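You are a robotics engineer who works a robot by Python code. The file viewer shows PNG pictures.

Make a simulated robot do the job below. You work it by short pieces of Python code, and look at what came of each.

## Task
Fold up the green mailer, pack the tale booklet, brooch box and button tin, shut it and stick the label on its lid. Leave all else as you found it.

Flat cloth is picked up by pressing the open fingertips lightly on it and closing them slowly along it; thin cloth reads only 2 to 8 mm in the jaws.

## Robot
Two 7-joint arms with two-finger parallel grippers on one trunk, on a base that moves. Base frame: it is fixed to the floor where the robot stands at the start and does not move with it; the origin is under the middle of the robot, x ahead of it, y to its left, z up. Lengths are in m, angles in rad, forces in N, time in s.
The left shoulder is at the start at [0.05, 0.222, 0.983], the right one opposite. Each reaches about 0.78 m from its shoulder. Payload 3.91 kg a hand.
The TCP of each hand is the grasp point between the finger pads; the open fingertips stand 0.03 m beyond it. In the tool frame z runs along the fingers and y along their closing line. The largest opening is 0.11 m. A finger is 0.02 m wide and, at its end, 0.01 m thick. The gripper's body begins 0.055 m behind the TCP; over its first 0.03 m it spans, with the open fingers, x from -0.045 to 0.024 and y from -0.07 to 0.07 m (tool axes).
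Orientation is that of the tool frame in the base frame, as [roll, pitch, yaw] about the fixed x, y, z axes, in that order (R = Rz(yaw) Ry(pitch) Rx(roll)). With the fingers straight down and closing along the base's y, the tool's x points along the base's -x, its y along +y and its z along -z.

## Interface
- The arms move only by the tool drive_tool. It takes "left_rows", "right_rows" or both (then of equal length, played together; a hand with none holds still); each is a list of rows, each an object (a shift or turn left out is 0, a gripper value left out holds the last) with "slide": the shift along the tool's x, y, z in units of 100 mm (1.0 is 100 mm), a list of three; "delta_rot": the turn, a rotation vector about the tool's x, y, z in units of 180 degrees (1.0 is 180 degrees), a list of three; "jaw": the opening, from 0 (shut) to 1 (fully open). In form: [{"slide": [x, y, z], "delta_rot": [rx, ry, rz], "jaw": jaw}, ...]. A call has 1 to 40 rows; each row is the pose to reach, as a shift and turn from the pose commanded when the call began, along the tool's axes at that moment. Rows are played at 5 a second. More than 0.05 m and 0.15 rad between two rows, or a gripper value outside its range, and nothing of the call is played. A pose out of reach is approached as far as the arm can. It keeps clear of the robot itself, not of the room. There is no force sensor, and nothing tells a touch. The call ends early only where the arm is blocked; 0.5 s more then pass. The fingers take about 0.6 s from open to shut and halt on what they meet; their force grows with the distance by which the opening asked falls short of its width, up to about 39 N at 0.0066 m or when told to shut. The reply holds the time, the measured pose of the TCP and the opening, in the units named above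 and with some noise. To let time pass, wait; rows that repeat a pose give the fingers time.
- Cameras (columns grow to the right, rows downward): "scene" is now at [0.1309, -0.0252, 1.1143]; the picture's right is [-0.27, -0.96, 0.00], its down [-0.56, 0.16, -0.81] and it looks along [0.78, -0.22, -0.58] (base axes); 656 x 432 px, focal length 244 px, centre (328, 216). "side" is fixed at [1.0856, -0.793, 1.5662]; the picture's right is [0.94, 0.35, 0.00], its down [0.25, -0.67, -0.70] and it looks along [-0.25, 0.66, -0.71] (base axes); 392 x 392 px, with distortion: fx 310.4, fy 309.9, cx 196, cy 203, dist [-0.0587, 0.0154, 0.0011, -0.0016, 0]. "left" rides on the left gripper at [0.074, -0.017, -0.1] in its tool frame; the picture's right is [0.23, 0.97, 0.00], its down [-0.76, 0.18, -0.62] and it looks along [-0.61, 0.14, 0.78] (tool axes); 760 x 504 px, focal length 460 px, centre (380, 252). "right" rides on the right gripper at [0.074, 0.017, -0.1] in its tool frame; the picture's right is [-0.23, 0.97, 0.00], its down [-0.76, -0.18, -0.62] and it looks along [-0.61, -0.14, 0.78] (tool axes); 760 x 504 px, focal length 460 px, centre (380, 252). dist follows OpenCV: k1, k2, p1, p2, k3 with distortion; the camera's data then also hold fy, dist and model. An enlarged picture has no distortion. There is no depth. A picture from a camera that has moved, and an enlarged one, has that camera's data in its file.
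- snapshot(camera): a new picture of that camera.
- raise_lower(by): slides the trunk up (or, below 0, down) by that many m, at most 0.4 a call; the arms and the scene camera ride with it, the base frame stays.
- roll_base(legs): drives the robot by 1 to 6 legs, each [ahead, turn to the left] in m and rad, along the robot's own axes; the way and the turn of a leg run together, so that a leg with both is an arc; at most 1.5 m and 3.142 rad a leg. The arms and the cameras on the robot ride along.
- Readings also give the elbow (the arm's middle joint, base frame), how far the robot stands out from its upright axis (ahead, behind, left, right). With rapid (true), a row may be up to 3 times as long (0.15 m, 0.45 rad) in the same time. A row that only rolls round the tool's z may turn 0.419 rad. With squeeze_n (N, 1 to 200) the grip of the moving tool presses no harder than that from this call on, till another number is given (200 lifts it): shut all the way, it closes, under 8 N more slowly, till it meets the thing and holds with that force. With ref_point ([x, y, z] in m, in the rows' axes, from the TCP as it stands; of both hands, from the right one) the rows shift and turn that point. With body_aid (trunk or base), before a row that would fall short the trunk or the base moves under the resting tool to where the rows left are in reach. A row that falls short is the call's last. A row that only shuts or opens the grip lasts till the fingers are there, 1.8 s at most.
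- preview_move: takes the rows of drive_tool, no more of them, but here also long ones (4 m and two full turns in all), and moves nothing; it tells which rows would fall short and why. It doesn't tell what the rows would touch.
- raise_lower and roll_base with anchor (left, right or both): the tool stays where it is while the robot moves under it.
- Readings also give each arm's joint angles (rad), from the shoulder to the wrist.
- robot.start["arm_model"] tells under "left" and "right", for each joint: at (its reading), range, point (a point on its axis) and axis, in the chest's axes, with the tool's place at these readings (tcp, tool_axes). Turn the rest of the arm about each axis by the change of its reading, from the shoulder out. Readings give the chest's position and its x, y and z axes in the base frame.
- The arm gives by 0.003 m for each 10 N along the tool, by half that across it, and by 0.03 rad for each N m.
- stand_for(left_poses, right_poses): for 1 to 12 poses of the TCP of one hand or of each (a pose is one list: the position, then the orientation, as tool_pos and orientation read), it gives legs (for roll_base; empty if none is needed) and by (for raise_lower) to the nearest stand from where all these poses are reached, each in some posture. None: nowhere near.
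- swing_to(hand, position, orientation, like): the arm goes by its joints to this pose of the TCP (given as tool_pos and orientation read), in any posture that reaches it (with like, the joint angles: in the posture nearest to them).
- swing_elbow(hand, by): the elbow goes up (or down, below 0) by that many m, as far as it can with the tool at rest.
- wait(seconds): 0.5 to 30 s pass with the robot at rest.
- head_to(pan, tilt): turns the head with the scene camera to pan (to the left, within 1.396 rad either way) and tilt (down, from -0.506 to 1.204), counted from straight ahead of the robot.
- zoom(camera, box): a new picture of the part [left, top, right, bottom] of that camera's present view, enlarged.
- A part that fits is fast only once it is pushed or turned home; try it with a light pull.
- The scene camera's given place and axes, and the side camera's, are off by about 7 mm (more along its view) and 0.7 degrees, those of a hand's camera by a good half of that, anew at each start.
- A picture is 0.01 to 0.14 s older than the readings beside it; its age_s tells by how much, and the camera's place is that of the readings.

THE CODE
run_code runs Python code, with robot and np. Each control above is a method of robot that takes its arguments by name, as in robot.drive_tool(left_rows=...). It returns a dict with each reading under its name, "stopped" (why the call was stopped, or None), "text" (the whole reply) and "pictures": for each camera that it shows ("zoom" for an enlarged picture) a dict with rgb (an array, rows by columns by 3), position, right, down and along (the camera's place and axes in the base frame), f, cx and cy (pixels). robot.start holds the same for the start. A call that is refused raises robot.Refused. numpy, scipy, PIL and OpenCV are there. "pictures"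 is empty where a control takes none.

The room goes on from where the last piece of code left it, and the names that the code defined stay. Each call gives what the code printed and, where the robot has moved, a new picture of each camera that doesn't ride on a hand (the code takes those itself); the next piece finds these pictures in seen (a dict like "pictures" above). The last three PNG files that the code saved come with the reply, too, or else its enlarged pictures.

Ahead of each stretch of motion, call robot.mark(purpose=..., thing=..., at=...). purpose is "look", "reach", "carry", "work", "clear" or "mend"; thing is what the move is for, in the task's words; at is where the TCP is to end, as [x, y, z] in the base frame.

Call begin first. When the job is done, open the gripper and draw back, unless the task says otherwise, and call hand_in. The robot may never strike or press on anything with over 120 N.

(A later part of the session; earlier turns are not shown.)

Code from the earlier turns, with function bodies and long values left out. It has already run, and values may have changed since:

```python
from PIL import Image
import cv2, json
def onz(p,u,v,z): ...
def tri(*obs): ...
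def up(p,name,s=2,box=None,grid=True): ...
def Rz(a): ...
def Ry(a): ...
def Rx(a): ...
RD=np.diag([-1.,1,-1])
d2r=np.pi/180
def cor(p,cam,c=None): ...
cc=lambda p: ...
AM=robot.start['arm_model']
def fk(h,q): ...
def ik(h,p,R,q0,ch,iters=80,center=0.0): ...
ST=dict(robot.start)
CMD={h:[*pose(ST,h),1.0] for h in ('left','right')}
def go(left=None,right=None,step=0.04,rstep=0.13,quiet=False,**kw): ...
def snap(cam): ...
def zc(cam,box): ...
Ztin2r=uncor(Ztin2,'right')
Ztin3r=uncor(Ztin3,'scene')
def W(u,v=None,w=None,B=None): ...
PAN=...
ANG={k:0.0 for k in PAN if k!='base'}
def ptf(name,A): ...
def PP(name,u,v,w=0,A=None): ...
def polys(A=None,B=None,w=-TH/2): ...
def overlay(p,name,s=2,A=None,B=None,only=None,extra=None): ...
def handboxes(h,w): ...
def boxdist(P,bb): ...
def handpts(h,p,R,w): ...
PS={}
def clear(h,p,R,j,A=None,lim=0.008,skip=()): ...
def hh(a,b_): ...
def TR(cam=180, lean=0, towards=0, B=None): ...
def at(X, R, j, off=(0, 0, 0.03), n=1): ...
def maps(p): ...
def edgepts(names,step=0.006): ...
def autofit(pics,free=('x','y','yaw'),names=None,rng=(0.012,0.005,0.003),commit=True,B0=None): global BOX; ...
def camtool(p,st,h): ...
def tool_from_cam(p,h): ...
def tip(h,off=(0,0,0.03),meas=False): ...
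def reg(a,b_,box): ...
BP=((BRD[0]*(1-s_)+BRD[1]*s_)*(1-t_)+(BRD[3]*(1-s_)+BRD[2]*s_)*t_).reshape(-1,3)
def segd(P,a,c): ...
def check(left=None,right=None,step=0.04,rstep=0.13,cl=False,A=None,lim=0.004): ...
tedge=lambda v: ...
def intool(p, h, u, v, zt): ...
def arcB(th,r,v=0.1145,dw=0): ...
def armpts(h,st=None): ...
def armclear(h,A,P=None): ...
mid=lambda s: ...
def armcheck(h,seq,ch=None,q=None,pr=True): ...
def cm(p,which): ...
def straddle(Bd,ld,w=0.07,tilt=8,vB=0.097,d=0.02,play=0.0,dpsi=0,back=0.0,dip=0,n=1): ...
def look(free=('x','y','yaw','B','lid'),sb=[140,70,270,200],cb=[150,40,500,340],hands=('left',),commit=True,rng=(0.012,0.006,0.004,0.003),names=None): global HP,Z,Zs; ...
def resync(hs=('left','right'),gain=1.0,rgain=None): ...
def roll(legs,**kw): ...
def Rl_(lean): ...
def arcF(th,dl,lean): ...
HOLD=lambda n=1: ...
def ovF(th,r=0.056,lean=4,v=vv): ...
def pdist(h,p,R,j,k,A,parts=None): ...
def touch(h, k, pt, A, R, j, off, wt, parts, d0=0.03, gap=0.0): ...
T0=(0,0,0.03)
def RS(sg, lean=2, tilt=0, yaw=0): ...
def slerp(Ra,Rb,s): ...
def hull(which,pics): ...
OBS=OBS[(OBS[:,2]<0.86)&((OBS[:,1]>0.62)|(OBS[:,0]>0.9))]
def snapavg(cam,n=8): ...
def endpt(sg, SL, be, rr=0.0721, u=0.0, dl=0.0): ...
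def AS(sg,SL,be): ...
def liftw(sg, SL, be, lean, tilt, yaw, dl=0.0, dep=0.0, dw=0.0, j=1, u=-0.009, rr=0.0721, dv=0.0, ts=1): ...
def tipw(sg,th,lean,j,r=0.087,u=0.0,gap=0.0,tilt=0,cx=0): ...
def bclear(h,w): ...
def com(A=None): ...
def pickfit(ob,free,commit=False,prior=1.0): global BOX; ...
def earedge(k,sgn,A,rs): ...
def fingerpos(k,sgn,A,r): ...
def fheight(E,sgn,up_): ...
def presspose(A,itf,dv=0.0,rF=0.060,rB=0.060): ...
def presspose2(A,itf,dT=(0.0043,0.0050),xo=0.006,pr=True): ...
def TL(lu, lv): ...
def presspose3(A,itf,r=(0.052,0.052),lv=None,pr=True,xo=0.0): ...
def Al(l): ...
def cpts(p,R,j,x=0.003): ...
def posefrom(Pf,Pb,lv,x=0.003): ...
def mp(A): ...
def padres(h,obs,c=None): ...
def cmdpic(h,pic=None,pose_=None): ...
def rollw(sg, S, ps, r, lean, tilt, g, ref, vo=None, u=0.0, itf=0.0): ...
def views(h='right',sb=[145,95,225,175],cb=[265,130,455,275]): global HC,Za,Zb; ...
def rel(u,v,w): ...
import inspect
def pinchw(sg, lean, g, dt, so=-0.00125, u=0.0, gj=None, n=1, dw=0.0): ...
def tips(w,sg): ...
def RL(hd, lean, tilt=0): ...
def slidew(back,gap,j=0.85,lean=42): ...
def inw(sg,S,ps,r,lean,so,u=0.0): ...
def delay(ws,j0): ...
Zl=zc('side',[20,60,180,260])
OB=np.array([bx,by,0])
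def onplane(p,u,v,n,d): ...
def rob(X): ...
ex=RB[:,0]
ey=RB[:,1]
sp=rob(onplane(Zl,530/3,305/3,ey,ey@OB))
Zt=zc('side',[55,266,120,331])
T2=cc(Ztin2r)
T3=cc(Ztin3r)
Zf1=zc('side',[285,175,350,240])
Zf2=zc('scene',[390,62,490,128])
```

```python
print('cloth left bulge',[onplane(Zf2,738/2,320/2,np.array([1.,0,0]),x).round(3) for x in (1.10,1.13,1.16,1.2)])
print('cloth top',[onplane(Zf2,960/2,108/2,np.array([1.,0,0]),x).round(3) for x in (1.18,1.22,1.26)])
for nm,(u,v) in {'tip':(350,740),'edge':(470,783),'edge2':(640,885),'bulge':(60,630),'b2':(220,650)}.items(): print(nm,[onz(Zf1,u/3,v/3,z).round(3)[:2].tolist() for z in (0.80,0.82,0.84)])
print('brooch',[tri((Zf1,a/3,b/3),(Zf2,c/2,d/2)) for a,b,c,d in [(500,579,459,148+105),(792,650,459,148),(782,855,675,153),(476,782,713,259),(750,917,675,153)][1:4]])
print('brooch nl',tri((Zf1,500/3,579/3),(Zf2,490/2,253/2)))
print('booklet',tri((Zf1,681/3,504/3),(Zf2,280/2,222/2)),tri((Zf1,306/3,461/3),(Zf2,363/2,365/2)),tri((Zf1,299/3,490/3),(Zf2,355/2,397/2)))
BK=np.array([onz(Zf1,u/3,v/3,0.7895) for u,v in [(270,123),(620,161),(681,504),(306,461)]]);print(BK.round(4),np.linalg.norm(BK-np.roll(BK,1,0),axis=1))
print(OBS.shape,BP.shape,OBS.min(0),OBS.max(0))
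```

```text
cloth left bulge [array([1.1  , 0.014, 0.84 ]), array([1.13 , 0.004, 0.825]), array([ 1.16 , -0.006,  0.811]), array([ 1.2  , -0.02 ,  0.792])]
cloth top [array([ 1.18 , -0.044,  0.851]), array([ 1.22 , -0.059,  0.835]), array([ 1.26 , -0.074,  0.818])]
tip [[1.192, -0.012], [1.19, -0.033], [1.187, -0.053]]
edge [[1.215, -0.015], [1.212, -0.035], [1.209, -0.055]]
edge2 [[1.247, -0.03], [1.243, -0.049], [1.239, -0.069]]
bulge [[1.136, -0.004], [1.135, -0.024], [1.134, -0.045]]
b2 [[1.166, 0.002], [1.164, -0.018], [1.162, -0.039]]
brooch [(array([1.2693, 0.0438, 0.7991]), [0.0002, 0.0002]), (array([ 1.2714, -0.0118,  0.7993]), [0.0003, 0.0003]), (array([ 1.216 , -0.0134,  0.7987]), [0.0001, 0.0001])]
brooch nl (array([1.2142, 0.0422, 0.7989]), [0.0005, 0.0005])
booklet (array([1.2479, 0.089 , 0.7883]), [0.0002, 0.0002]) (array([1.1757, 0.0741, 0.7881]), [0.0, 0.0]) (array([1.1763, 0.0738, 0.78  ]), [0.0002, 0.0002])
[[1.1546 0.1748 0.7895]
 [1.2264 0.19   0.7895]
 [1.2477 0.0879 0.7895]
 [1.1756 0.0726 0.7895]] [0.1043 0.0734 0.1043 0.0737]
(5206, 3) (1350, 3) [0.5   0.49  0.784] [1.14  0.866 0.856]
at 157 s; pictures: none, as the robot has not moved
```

```python
def mailpts(A=None,B=None):
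    A={**ANG,**(A or {})};o=[]
    for k in PAN:
        Rk,t=ptf(k,A);o.append(W(PS[k][::3]@Rk.T+t) if B is None else W(PS[k][::3]@Rk.T+t,B=B))
    return np.vstack(o)
MP=mailpts();print(MP.shape)
def stand(x,y,th,z=1.094): return (np.array([x,y,z]),Rz(th*d2r))
def RF(head,tilt,roll=0):
    # fingers pointing down and ahead toward heading head (deg, base frame) by tilt, camera on top
    return Rz(head*d2r)@Rx(roll*d2r)@Ry(-tilt*d2r)@Rz(np.pi)@RD
print(RF(0,35).round(2))
def armpts(h,q,ch): return fk(h,q)[2]@ch[1].T+ch[0]
def bodyd(P,ch):
    # distance of forearm and wrist from own chest and head (rough boxes)
    Q=(np.array([P[3]+(P[5]-P[3])*t for t in np.linspace(0,1,7)])-ch[0])@ch[1]
    return min(boxdist(Q,np.array([(-0.2,0.125),(-0.15,0.15),(-0.22,0.09)])).min(),boxdist(Q,np.array([(-0.08,0.14),(-0.1,0.1),(0.05,0.28)])).min())-0.05
def score(h,q,ch,MP=MP):
    P=armpts(h,q,ch);lim=np.array(AM[h]['range'])
    db=min(segd(BP,P[1],P[3])-0.06,segd(BP,P[3],P[5])-0.05);dm=min(segd(MP,P[1],P[3])-0.06,segd(MP,P[3],P[5])-0.05)
    return db,dm,bodyd(P,ch),np.minimum(q-lim[:,0],lim[:,1]-q).min(),P[3]
def family(h,p,R,ch,n=60,seed=0):
    rs=np.random.RandomState(seed);lim=np.array(AM[h]['range']);o=[]
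    for i in range(n):
        q0=np.array(ST[h+'_joint angles'])+rs.randn(7)*[0.6,0.6,0.8,0.5,1.2,0.8,1.5];q,e=ik(h,p,R,np.clip(q0,lim[:,0]+.05,lim[:,1]-.05),ch,iters=60)
        if e<5e-4: o.append((q,)+score(h,q,ch))
    return o
def best(h,w,ch,k=3,n=60):
    o=family(h,w[0],w[1],ch,n);o.sort(key=lambda a:-min(a[1],a[2],a[3],a[4]*0.25))
    for a in o[:k]: print('   q',a[0].round(2),'board %.3f mail %.3f body %.3f lim %.2f'%a[1:5],'elbow',a[5].round(2))
    if not o: print('   none')
    return o
wbk=at([1.206,0.1325,0.787],RF(11.8,35),1,T0);wbr=at([1.248,0.015,0.788],RF(1.8,38),0.7,T0)
wpl=at(W(0.038,0.02,0.007),RF(11.1,30),1,T0);wov=at(W(0.17,-0.06,0.30),RF(11.1,35),1,T0);wov2=at(W(0.07,0.0,0.25),RF(11.1,35),1,T0)
for st in [(0.324,0.09,70),(0.324,0.13,58)]:
    ch=stand(*st);print(st,'shoulder',(ch[0]+ch[1]@[0.05,-0.222,0]).round(3))
    for nm,w in (('book',wbk),('brooch',wbr),('over',wov),('over2',wov2),('place',wpl)):
        print(' ',nm);best('right',w,ch,n=40)
```

```text
(3519, 3)
[[ 0.82 -0.    0.57]
 [-0.   -1.    0.  ]
 [ 0.57 -0.   -0.82]]
(0.324, 0.09, 70) shoulder [0.55  0.061 1.094]
  book
   q [ 1.82  1.47 -2.48  0.86 -1.38  0.53  0.49] board 0.010 mail 0.120 body 0.317 lim 0.08 elbow [0.84 0.   1.09]
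   q [ 1.85  1.46 -2.53  0.86 -1.37  0.52  0.49] board 0.011 mail 0.120 body 0.317 lim 0.03 elbow [0.84 0.   1.09]
   q [ 1.85  1.46 -2.53  0.86 -1.37  0.52  0.49] board 0.011 mail 0.120 body 0.317 lim 0.03 elbow [0.84 0.   1.09]
  brooch
   q [ 1.35  1.4  -2.47  0.44 -0.49  0.48 -0.02] board 0.008 mail 0.101 body 0.314 lim 0.10 elbow [0.84 0.01 1.07]
   q [ 1.34  1.41 -2.45  0.44 -0.5   0.48 -0.02] board 0.008 mail 0.101 body 0.314 lim 0.11 elbow [0.84 0.01 1.06]
   q [ 1.13  1.43 -2.06  0.44 -0.75  0.5   0.06] board 0.002 mail 0.103 body 0.314 lim 0.41 elbow [0.84 0.01 1.06]
  over
   q [ 0.24  2.14  0.29  2.34 -1.39  1.67  1.78] board 0.097 mail 0.196 body 0.144 lim 0.17 elbow [ 0.78 -0.04  1.26]
   q [ 0.19  2.07  0.37  2.34 -1.42  1.75  1.79] board 0.087 mail 0.196 body 0.144 lim 0.17 elbow [ 0.79 -0.04  1.24]
   q [ 0.33  2.53  0.04  2.34 -1.22  1.28  1.68] board 0.138 mail 0.196 body 0.140 lim 0.03 elbow [ 0.69 -0.05  1.33]
  over2
   q [ 2.69  0.81 -2.17  2.45  1.84 -1.71 -0.78] board 0.128 mail 0.190 body 0.073 lim 0.07 elbow [0.78 0.09 1.28]
   q [ 2.78  0.76 -2.27  2.45 -1.28  1.63  2.34] board 0.132 mail 0.196 body 0.073 lim 0.07 elbow [0.76 0.08 1.3 ]
   q [ 2.83  0.73 -2.32  2.45 -1.26  1.59  2.32] board 0.135 mail 0.196 body 0.073 lim 0.07 elbow [0.76 0.08 1.31]
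  place
   q [ 1.83  0.56 -2.36  2.4   1.09 -1.49 -0.21] board 0.141 mail 0.050 body 0.080 lim 0.11 elbow [0.77 0.25 1.15]
   q [ 1.9   0.5  -2.43  2.4  -2.03  1.41  2.97] board 0.145 mail 0.067 body 0.080 lim 0.03 elbow [0.76 0.26 1.17]
   q [ 1.9   0.5  -2.43  2.4  -2.03  1.41  2.97] board 0.145 mail 0.067 body 0.080 lim 0.03 elbow [0.76 0.26 1.17]
(0.324, 0.13, 58) shoulder [0.539 0.055 1.094]
  book
   q [ 1.66  1.17 -2.46  0.74 -1.12  0.5   0.35] board 0.017 mail 0.113 body 0.295 lim 0.11 elbow [0.84 0.02 1.09]
   q [ 1.65  1.17 -2.43  0.74 -1.14  0.5   0.36] board 0.016 mail 0.113 body 0.296 lim 0.13 elbow [0.84 0.02 1.09]
   q [ 1.65  1.18 -2.43  0.74 -1.14  0.5   0.36] board 0.016 mail 0.113 body 0.296 lim 0.13 elbow [0.84 0.02 1.09]
  brooch
   none
  over
   q [ 0.09  2.35  0.38  2.31 -1.31  1.39  1.7 ] board 0.131 mail 0.200 body 0.133 lim 0.21 elbow [ 0.71 -0.06  1.31]
   q [ 2.77  1.13 -2.16  2.31 -1.49  1.83  1.77] board 0.078 mail 0.195 body 0.135 lim 0.18 elbow [ 0.79 -0.03  1.22]
   q [ 2.68  1.15 -2.06  2.31 -1.51  1.87  1.77] board 0.073 mail 0.191 body 0.135 lim 0.13 elbow [ 0.8  -0.03  1.21]
  over2
   q [ 2.51  0.73 -1.95  2.42  1.8  -1.71 -0.83] board 0.128 mail 0.196 body 0.054 lim 0.09 elbow [0.77 0.08 1.28]
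   q [ 2.51  0.73 -1.95  2.42 -1.34  1.71  2.31] board 0.128 mail 0.197 body 0.054 lim 0.09 elbow [0.77 0.08 1.28]
   q [ 2.82  0.58 -2.26  2.42 -1.24  1.42  2.23] board 0.147 mail 0.200 body 0.054 lim 0.09 elbow [0.71 0.05 1.33]
  place
   q [ 1.71  0.48 -2.21  2.38  1.03 -1.58 -0.33] board 0.130 mail 0.024 body 0.069 lim 0.13 elbow [0.79 0.22 1.12]
   q [ 2.04  0.15 -2.52  2.38  1.16 -1.16 -0.11] board 0.157 mail 0.079 body 0.069 lim 0.04 elbow [0.71 0.27 1.21]
   q [ 2.06  0.12 -2.54  2.38  1.17 -1.14 -0.1 ] board 0.157 mail 0.079 body 0.069 lim 0.03 elbow [0.7  0.27 1.22]
at 157 s; pictures: none, as the robot has not moved
```

```python
wl=[(CMD['left'][0]+[0,0,0.004],RS(1,-3),0.022/0.11,1),at(W(0,0.112,0.035),RS(1,0),0.04/0.11,T0)]
wr=[(CMD['right'][0]+[0,0,0.004],RS(-1,-3),0.022/0.11,1),at(W(0,-0.112,0.035),RS(-1,0),0.04/0.11,T0)]
robot.mark(purpose='clear',thing='green mailer (side walls)',at=W(0,-0.112,0.12).tolist())
go(wl,wr)
views(cb=[250,150,440,275])
up(zc('left',[280,0,460,160]),'b.png',1)
```

```text
left pos [0.595  0.3848 0.8481] err mm [ 1.2 -1.6  0.1] deg [ 0.3 -0.3 -0.3] w 0.0399 q [ 1.46  0.58 -1.64  2.    1.42 -1.5   1.5 ] elbow [0.499 0.658 1.063]
right pos [0.6356 0.1663 0.8478] err mm [-1.4 -0.3 -0.2] deg [-0.1 -0.1 -0.3] w 0.0396 q [ 1.92  0.59 -2.19  2.   -1.46  1.08 -1.92] elbow [ 0.574 -0.081  1.17 ]
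at 158 s; pictures: scene, side, a.png, c.png, b.png
```

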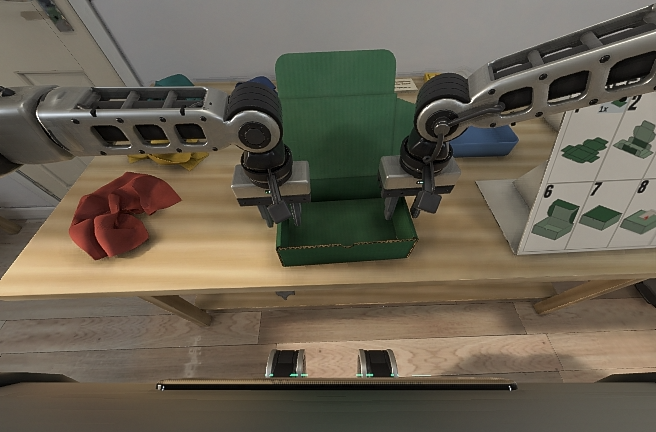

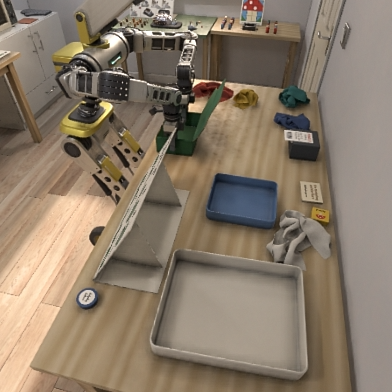

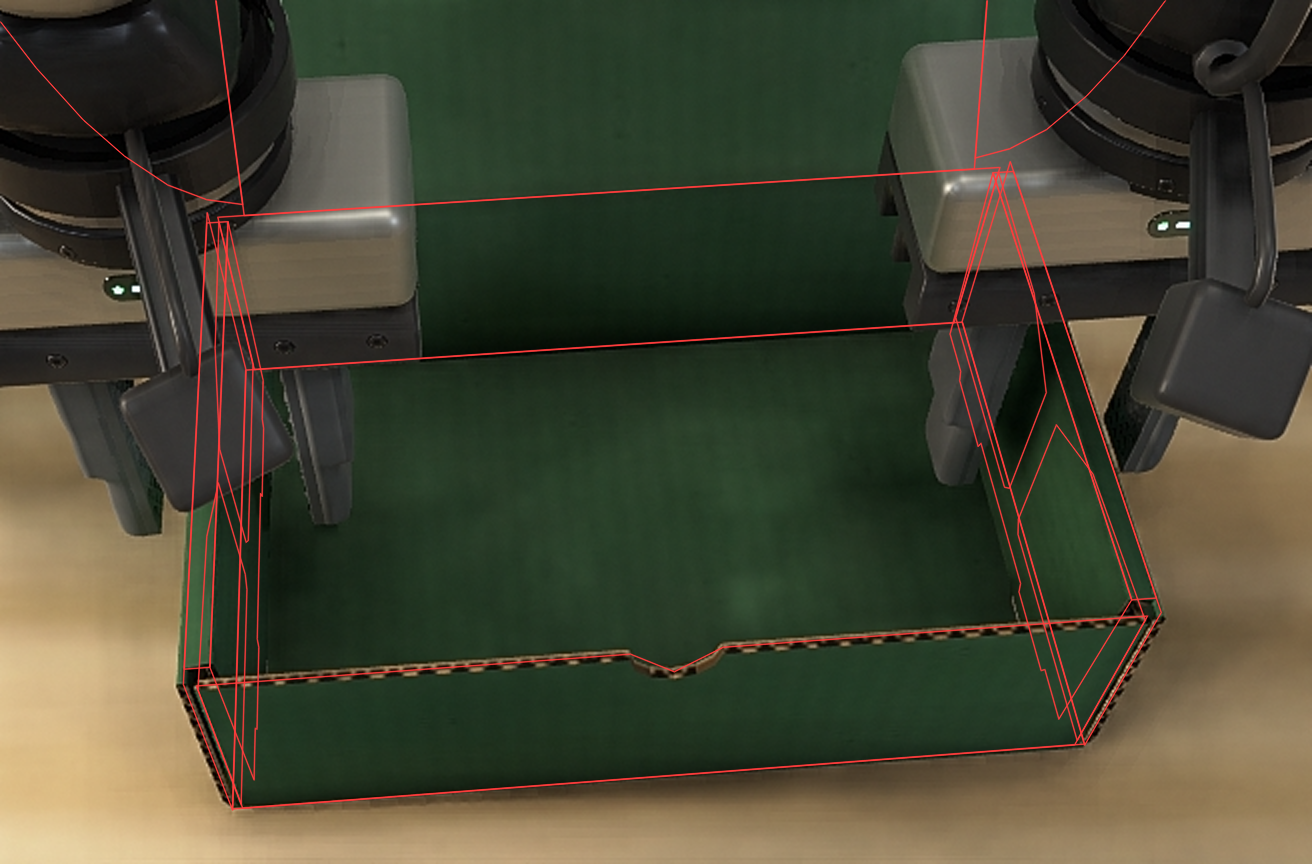

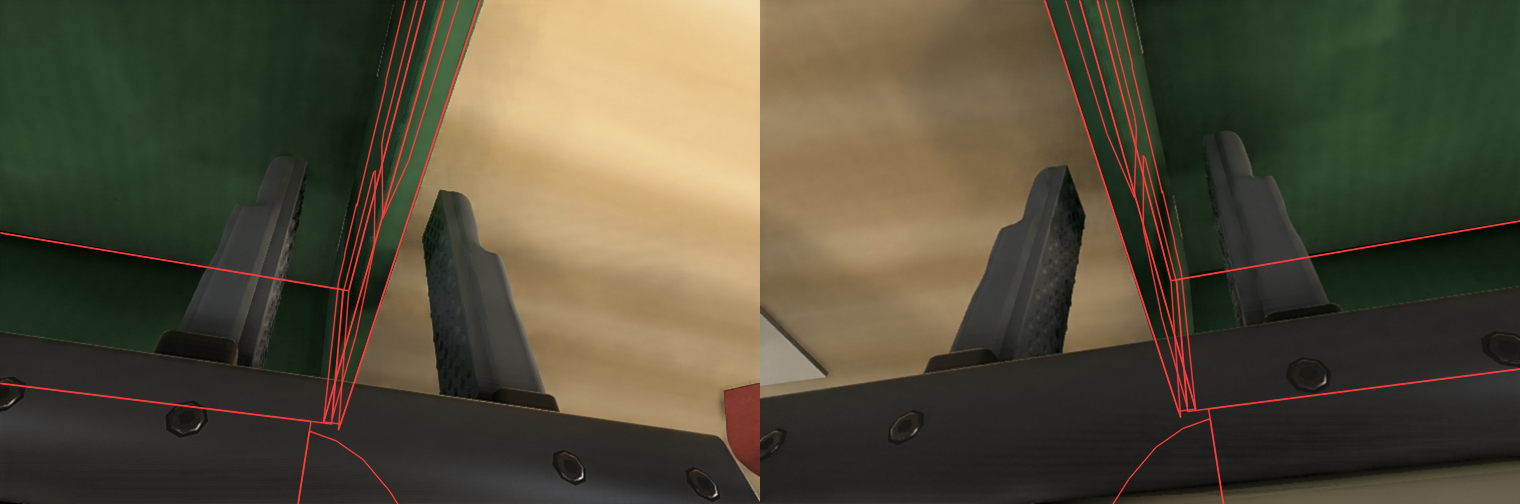

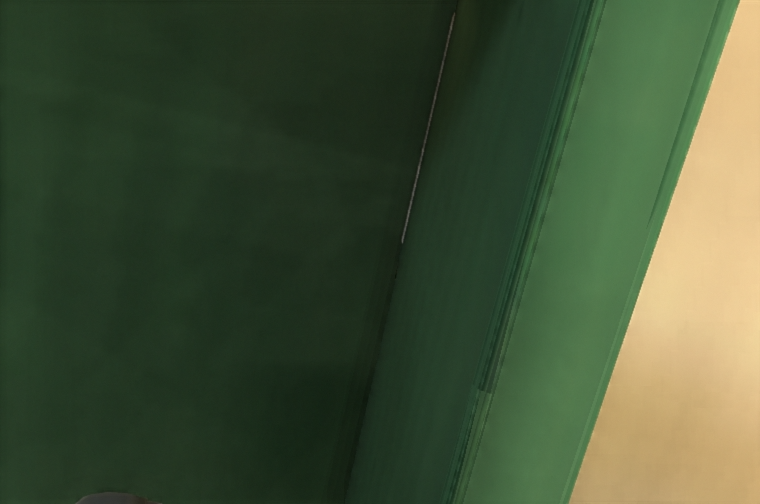

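```python
Z1=zc('scene',[375,205,411,245]);up(Z1,'a.png',2)
Z2=zc('right',[340,0,430,90]);
Z3=zc('right',[390,180,480,290]);
Image.fromarray(np.clip(np.vstack([Z2['rgb'],Z3['rgb']]).astype(float)*2,0,255).astype(np.uint8)).save('b.png')
Z4=zc('left',[330,10,420,100]);Z5=zc('left',[290,180,380,290])
Image.fromarray(np.clip(np.vstack([Z4['rgb'],Z5['rgb']]).astype(float)*3,0,255).astype(np.uint8)).save('c.png')
```

```text
at 158 s; pictures: a.png, b.png, c.png
```

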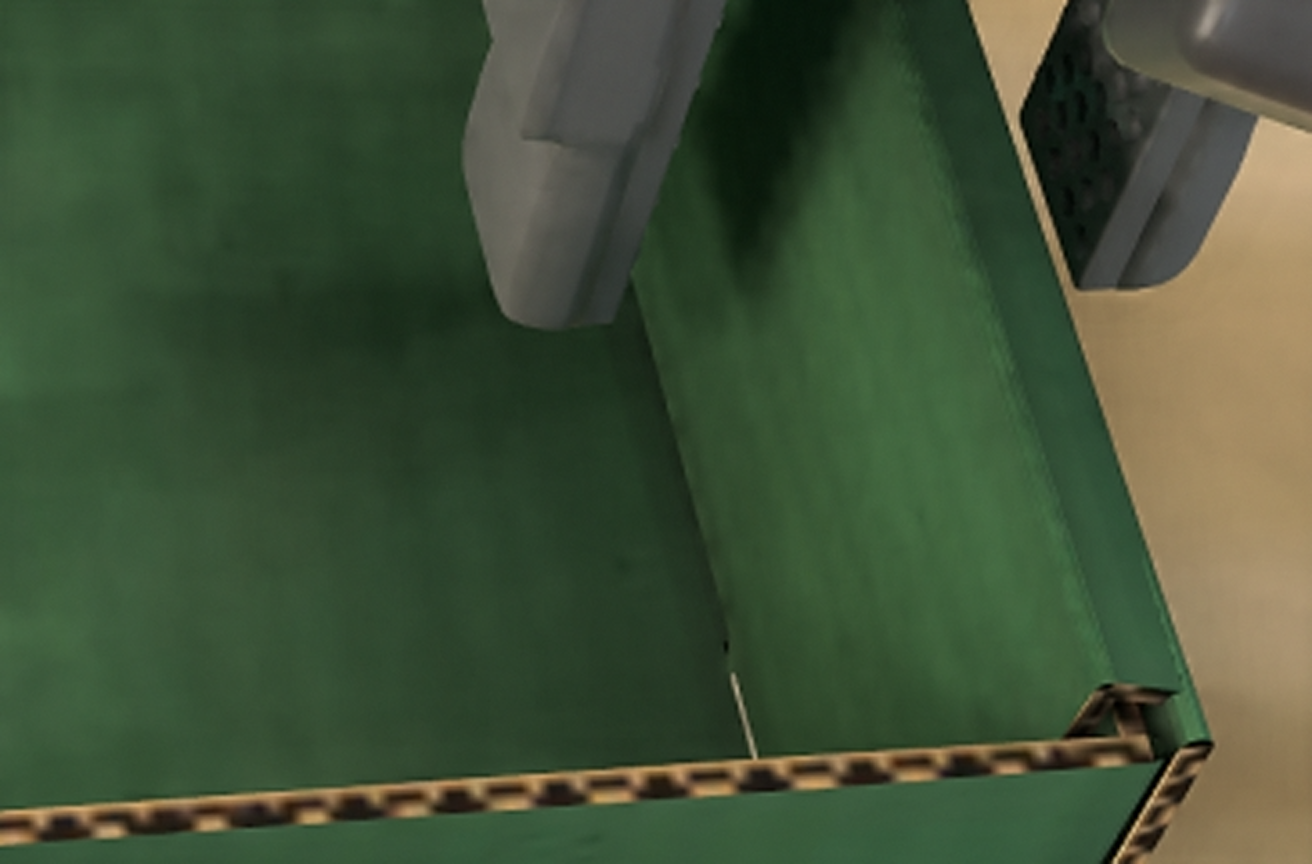

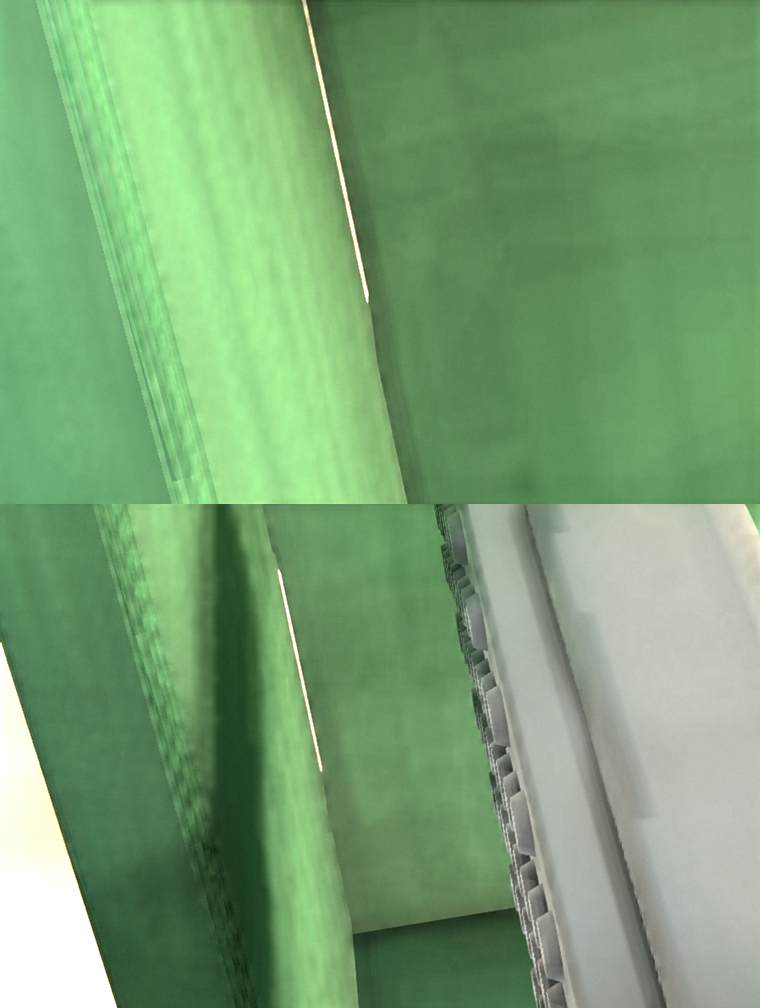

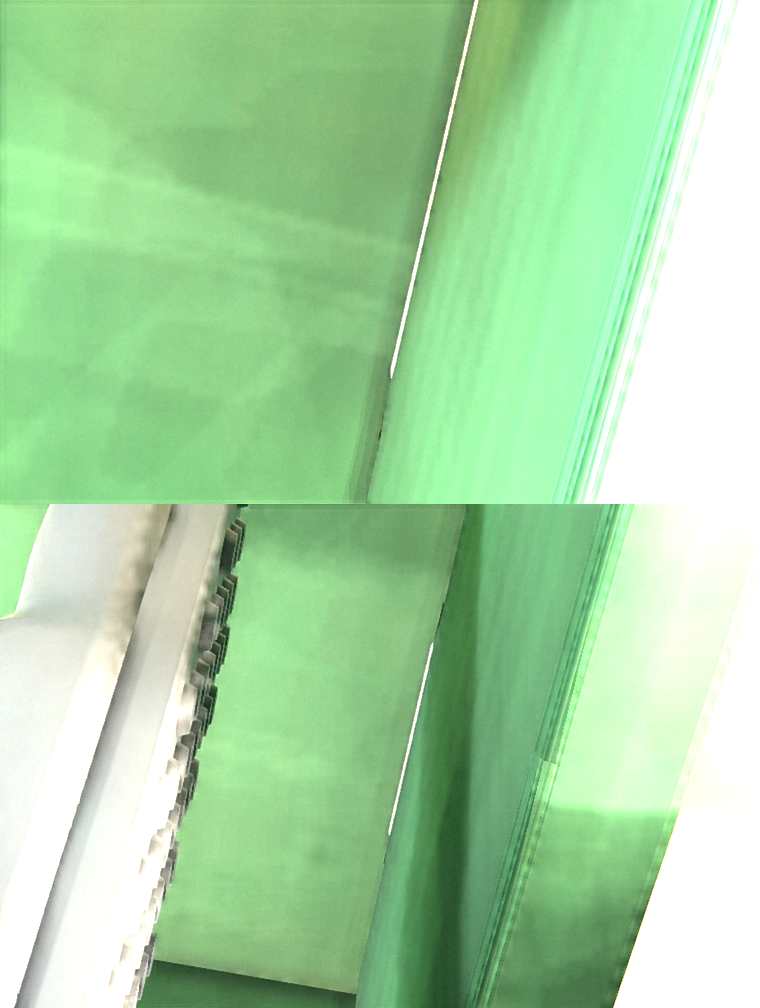

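```python
Z1=zc('scene',[400,231,427,249]);Z2=zc('scene',[265,240,292,258])
overlay(Z1,'a.png',2,only=['brR','SR','IR','F']);overlay(Z2,'b.png',2,only=['brL','SL','IL','F'])
Z3=zc('side',[155,115,205,165]);up(Z3,'c.png',3)
```

```text
at 158 s; pictures: a.png, b.png, c.png
```

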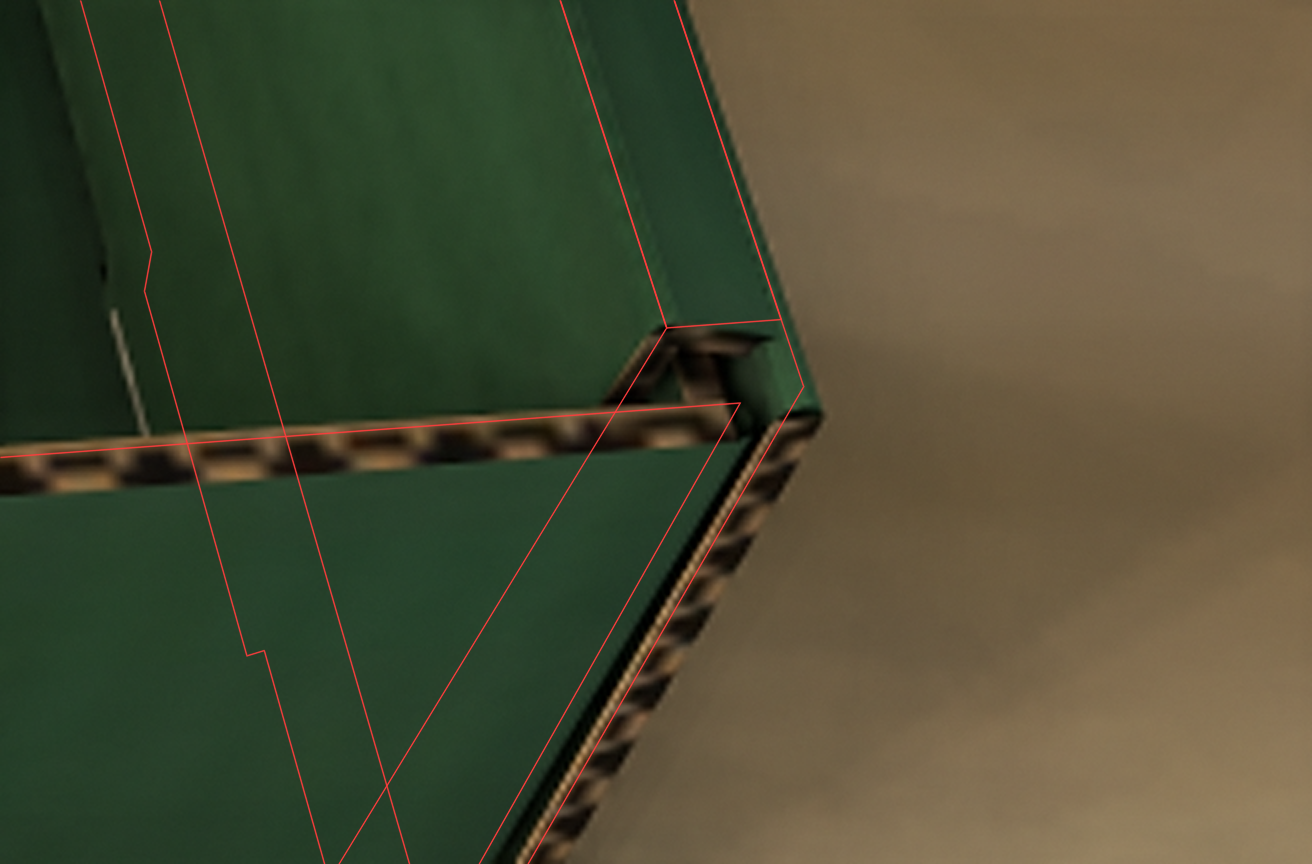

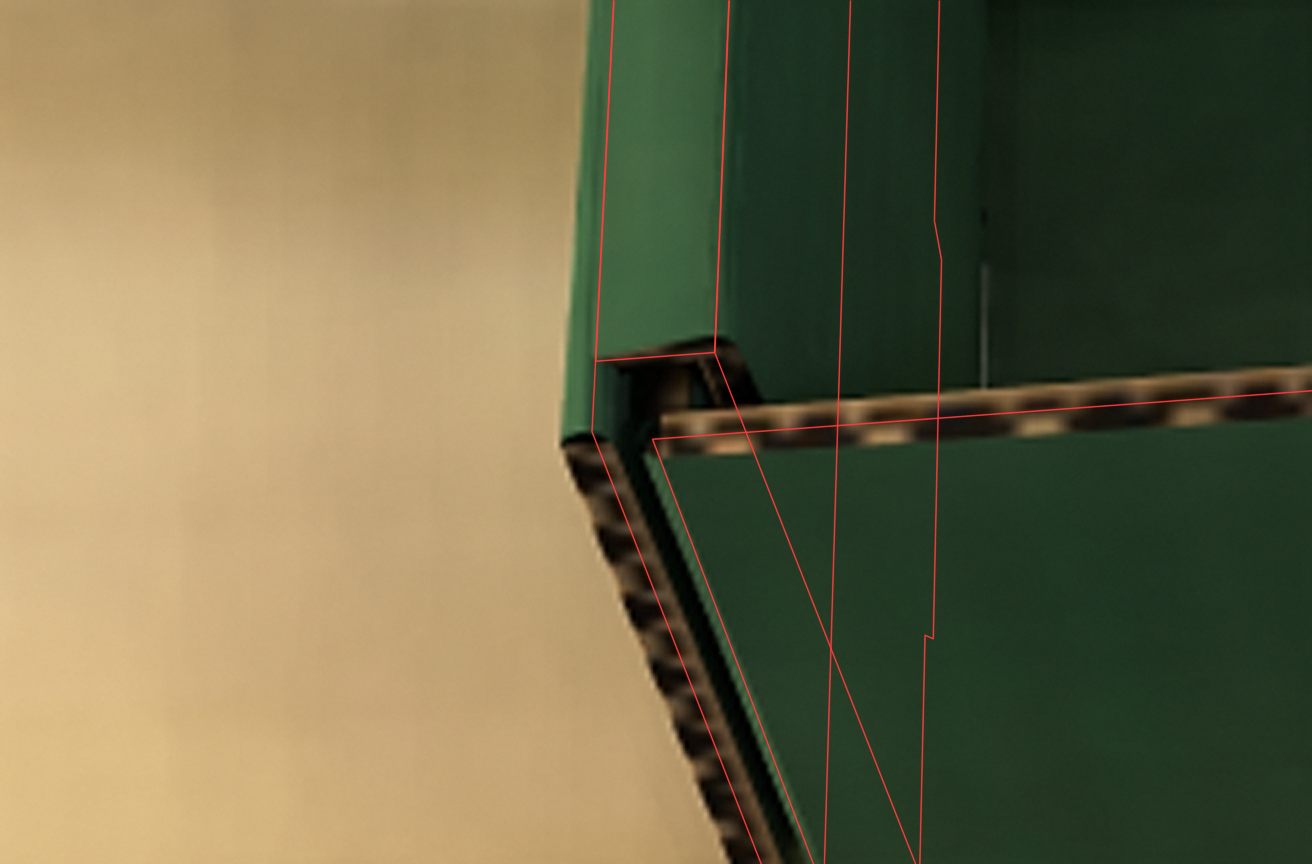

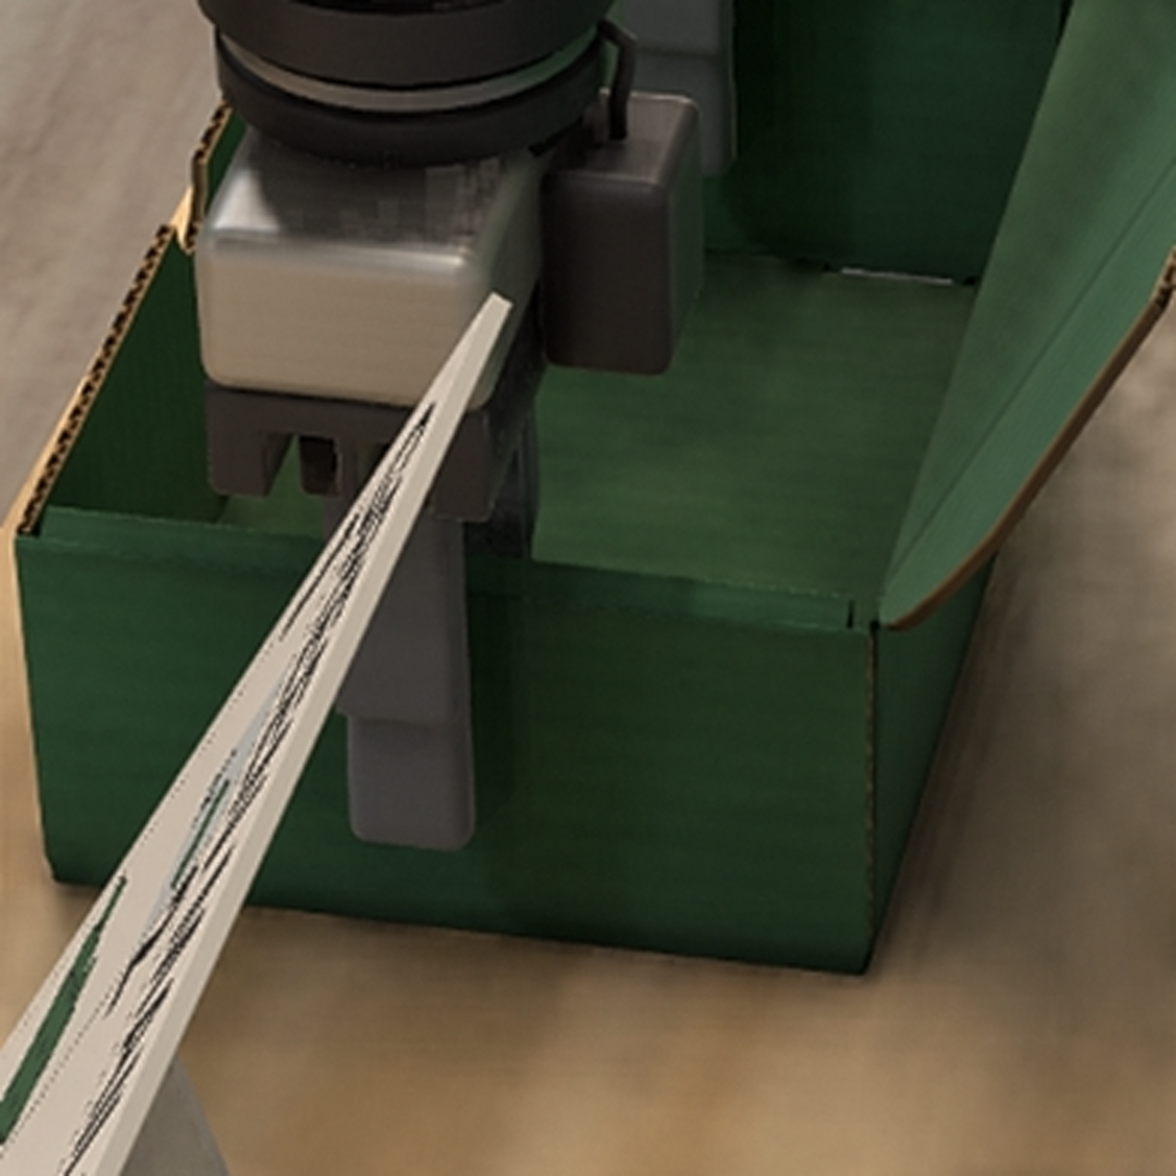

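```python
j=0.04/0.11
def pr_(sg): return [at(W(0,sg*0.107,0.078),RS(sg,0),j,T0),at(W(0,sg*0.094,0.084),RS(sg,0),j,T0),at(W(0,sg*0.0845,0.078),RS(sg,0),j,T0),at(W(0,sg*0.0845,0.0655),RS(sg,0),j,T0)]
wl,wr=pr_(1),pr_(-1);check(wl,wr,step=0.05)
robot.mark(purpose='work',thing='green mailer (press the tabs home)',at=wr[-1][0].tolist())
go(wl,wr,step=0.05)
Z1=zc('scene',[400,231,427,249]);Z2=zc('scene',[265,240,292,258])
overlay(Z1,'a.png',2,only=['brR','SR','IR','F']);overlay(Z2,'b.png',2,only=['brL','SL','IL','F'])
Image.fromarray(np.hstack([snap('left')['rgb'],snap('right')['rgb']])).save('c.png')
```

```text
left ik err 0.0002 board: arm 0.364 hand 0.344  joint margin 0.43  things 0.171 q [ 1.51  0.5  -1.59  1.96  1.5  -1.55  1.54] elbow [0.516 0.636 1.077]
right ik err 0.0000 board: arm 0.130 hand 0.152  joint margin 0.44  things 0.375 q [ 1.97  0.52 -2.12  1.98 -1.37  1.13 -1.9 ] elbow [ 0.576 -0.064  1.187]
hand-hand (41.0, 'body')
4 rows: every row is in reach
left pos [0.5982 0.3586 0.8817] err mm [-0.9 -0.8  3.2] deg [ 0.1 -0.3 -0.3] w 0.0399 q [ 1.51  0.49 -1.58  1.96  1.5  -1.56  1.54] elbow [0.517 0.637 1.078]
right pos [0.6309 0.1932 0.8842] err mm [-0.8 -0.4  5.7] deg [-0.4 -0.4 -0.4] w 0.0397 q [ 1.98  0.52 -2.11  1.99 -1.37  1.14 -1.89] elbow [ 0.577 -0.064  1.191]
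at 160 s; pictures: scene, side, a.png, b.png, c.png
```

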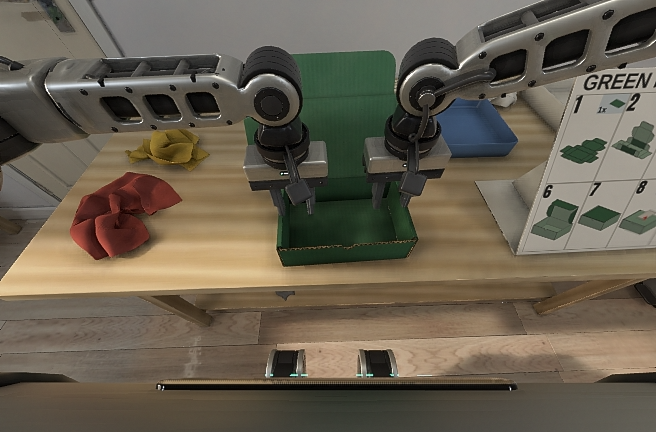

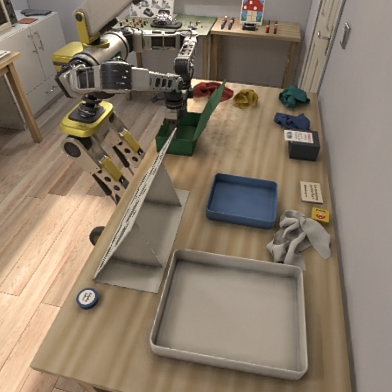

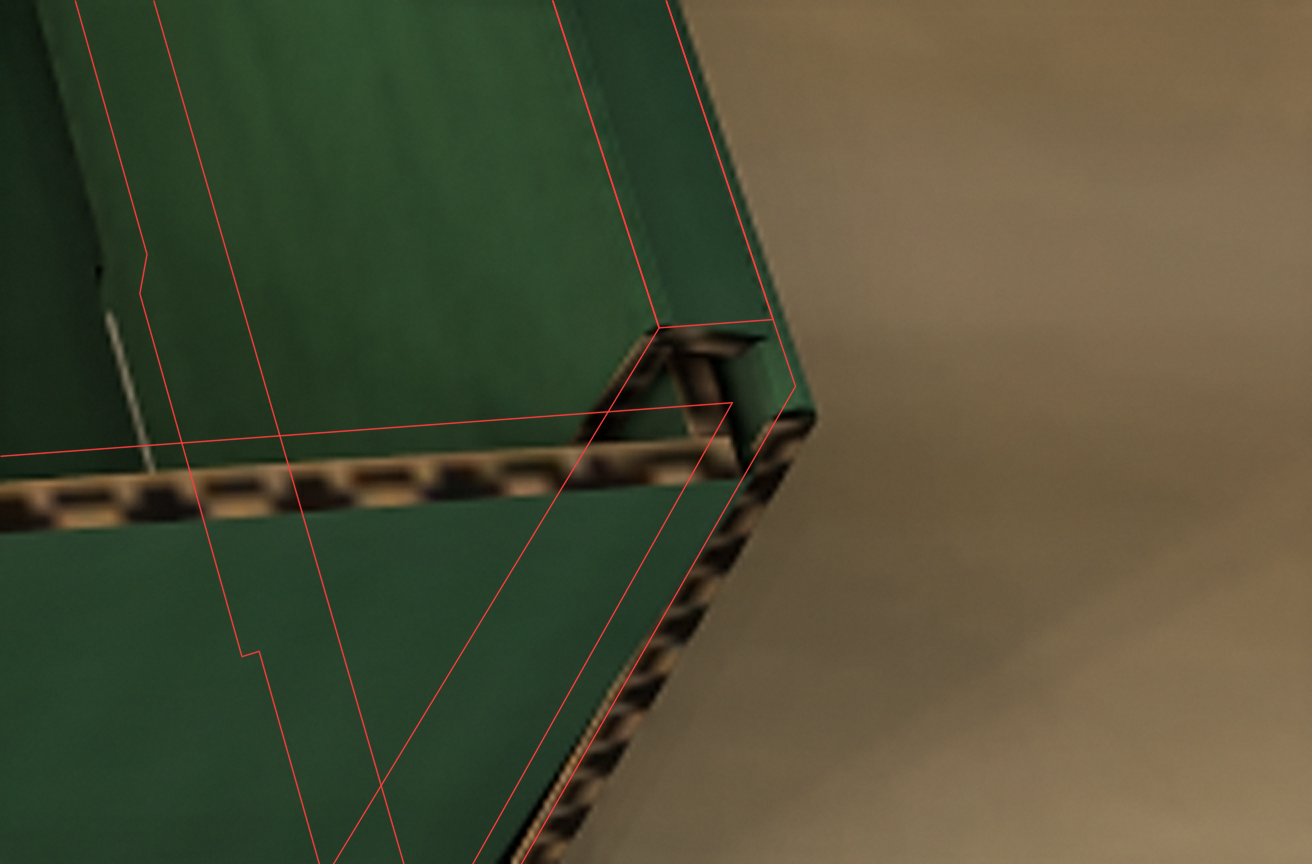

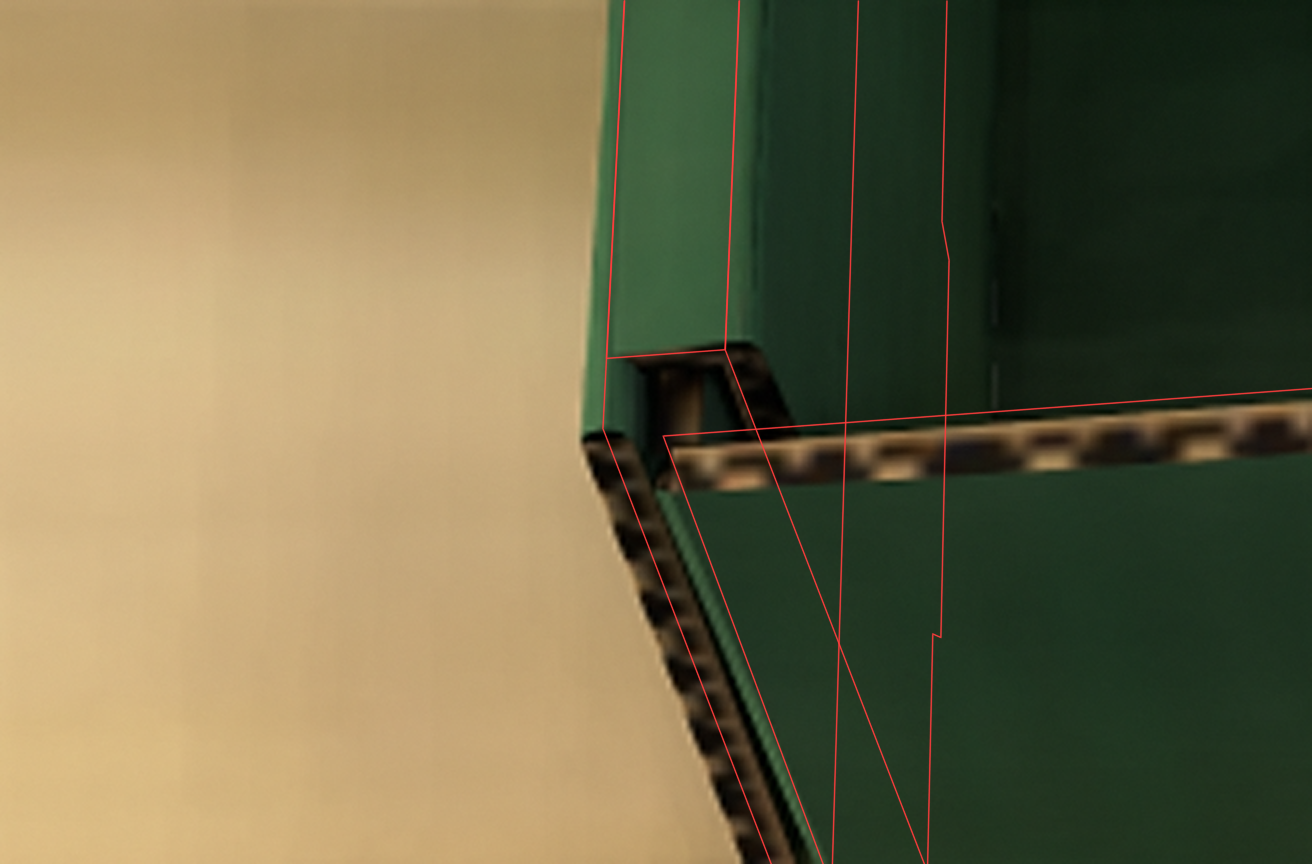

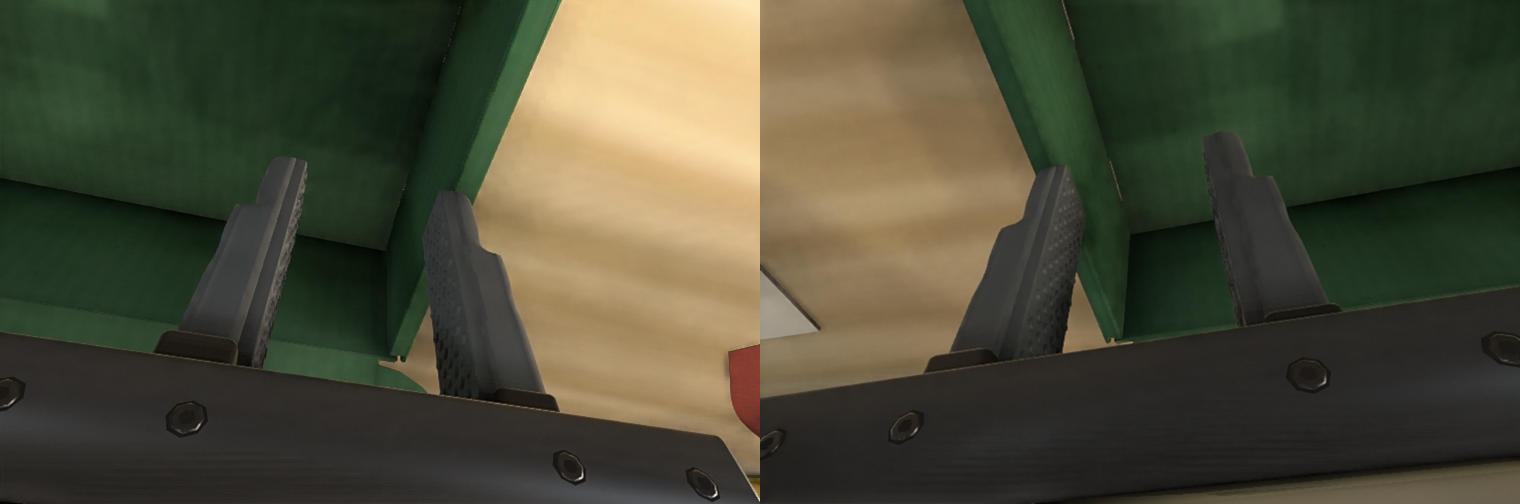

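```python
Z2=zc('right',[270,0,350,60]);Z3=zc('right',[320,150,400,220])
Image.fromarray(np.clip(np.vstack([Z2['rgb'],Z3['rgb']]).astype(float)*2,0,255).astype(np.uint8)).save('b.png')
Z4=zc('left',[410,15,490,75]);Z5=zc('left',[370,150,450,220])
Image.fromarray(np.clip(np.vstack([Z4['rgb'],Z5['rgb']]).astype(float)*3,0,255).astype(np.uint8)).save('c.png')
Z1=zc('scene',[378,195,420,247]);Image.fromarray(np.clip(cv2.resize(Z1['rgb'],None,fx=2,fy=2,interpolation=cv2.INTER_CUBIC).astype(float)*1.6,0,255).astype(np.uint8)).save('a.png')
```

```text
at 160 s; pictures: b.png, c.png, a.png
```

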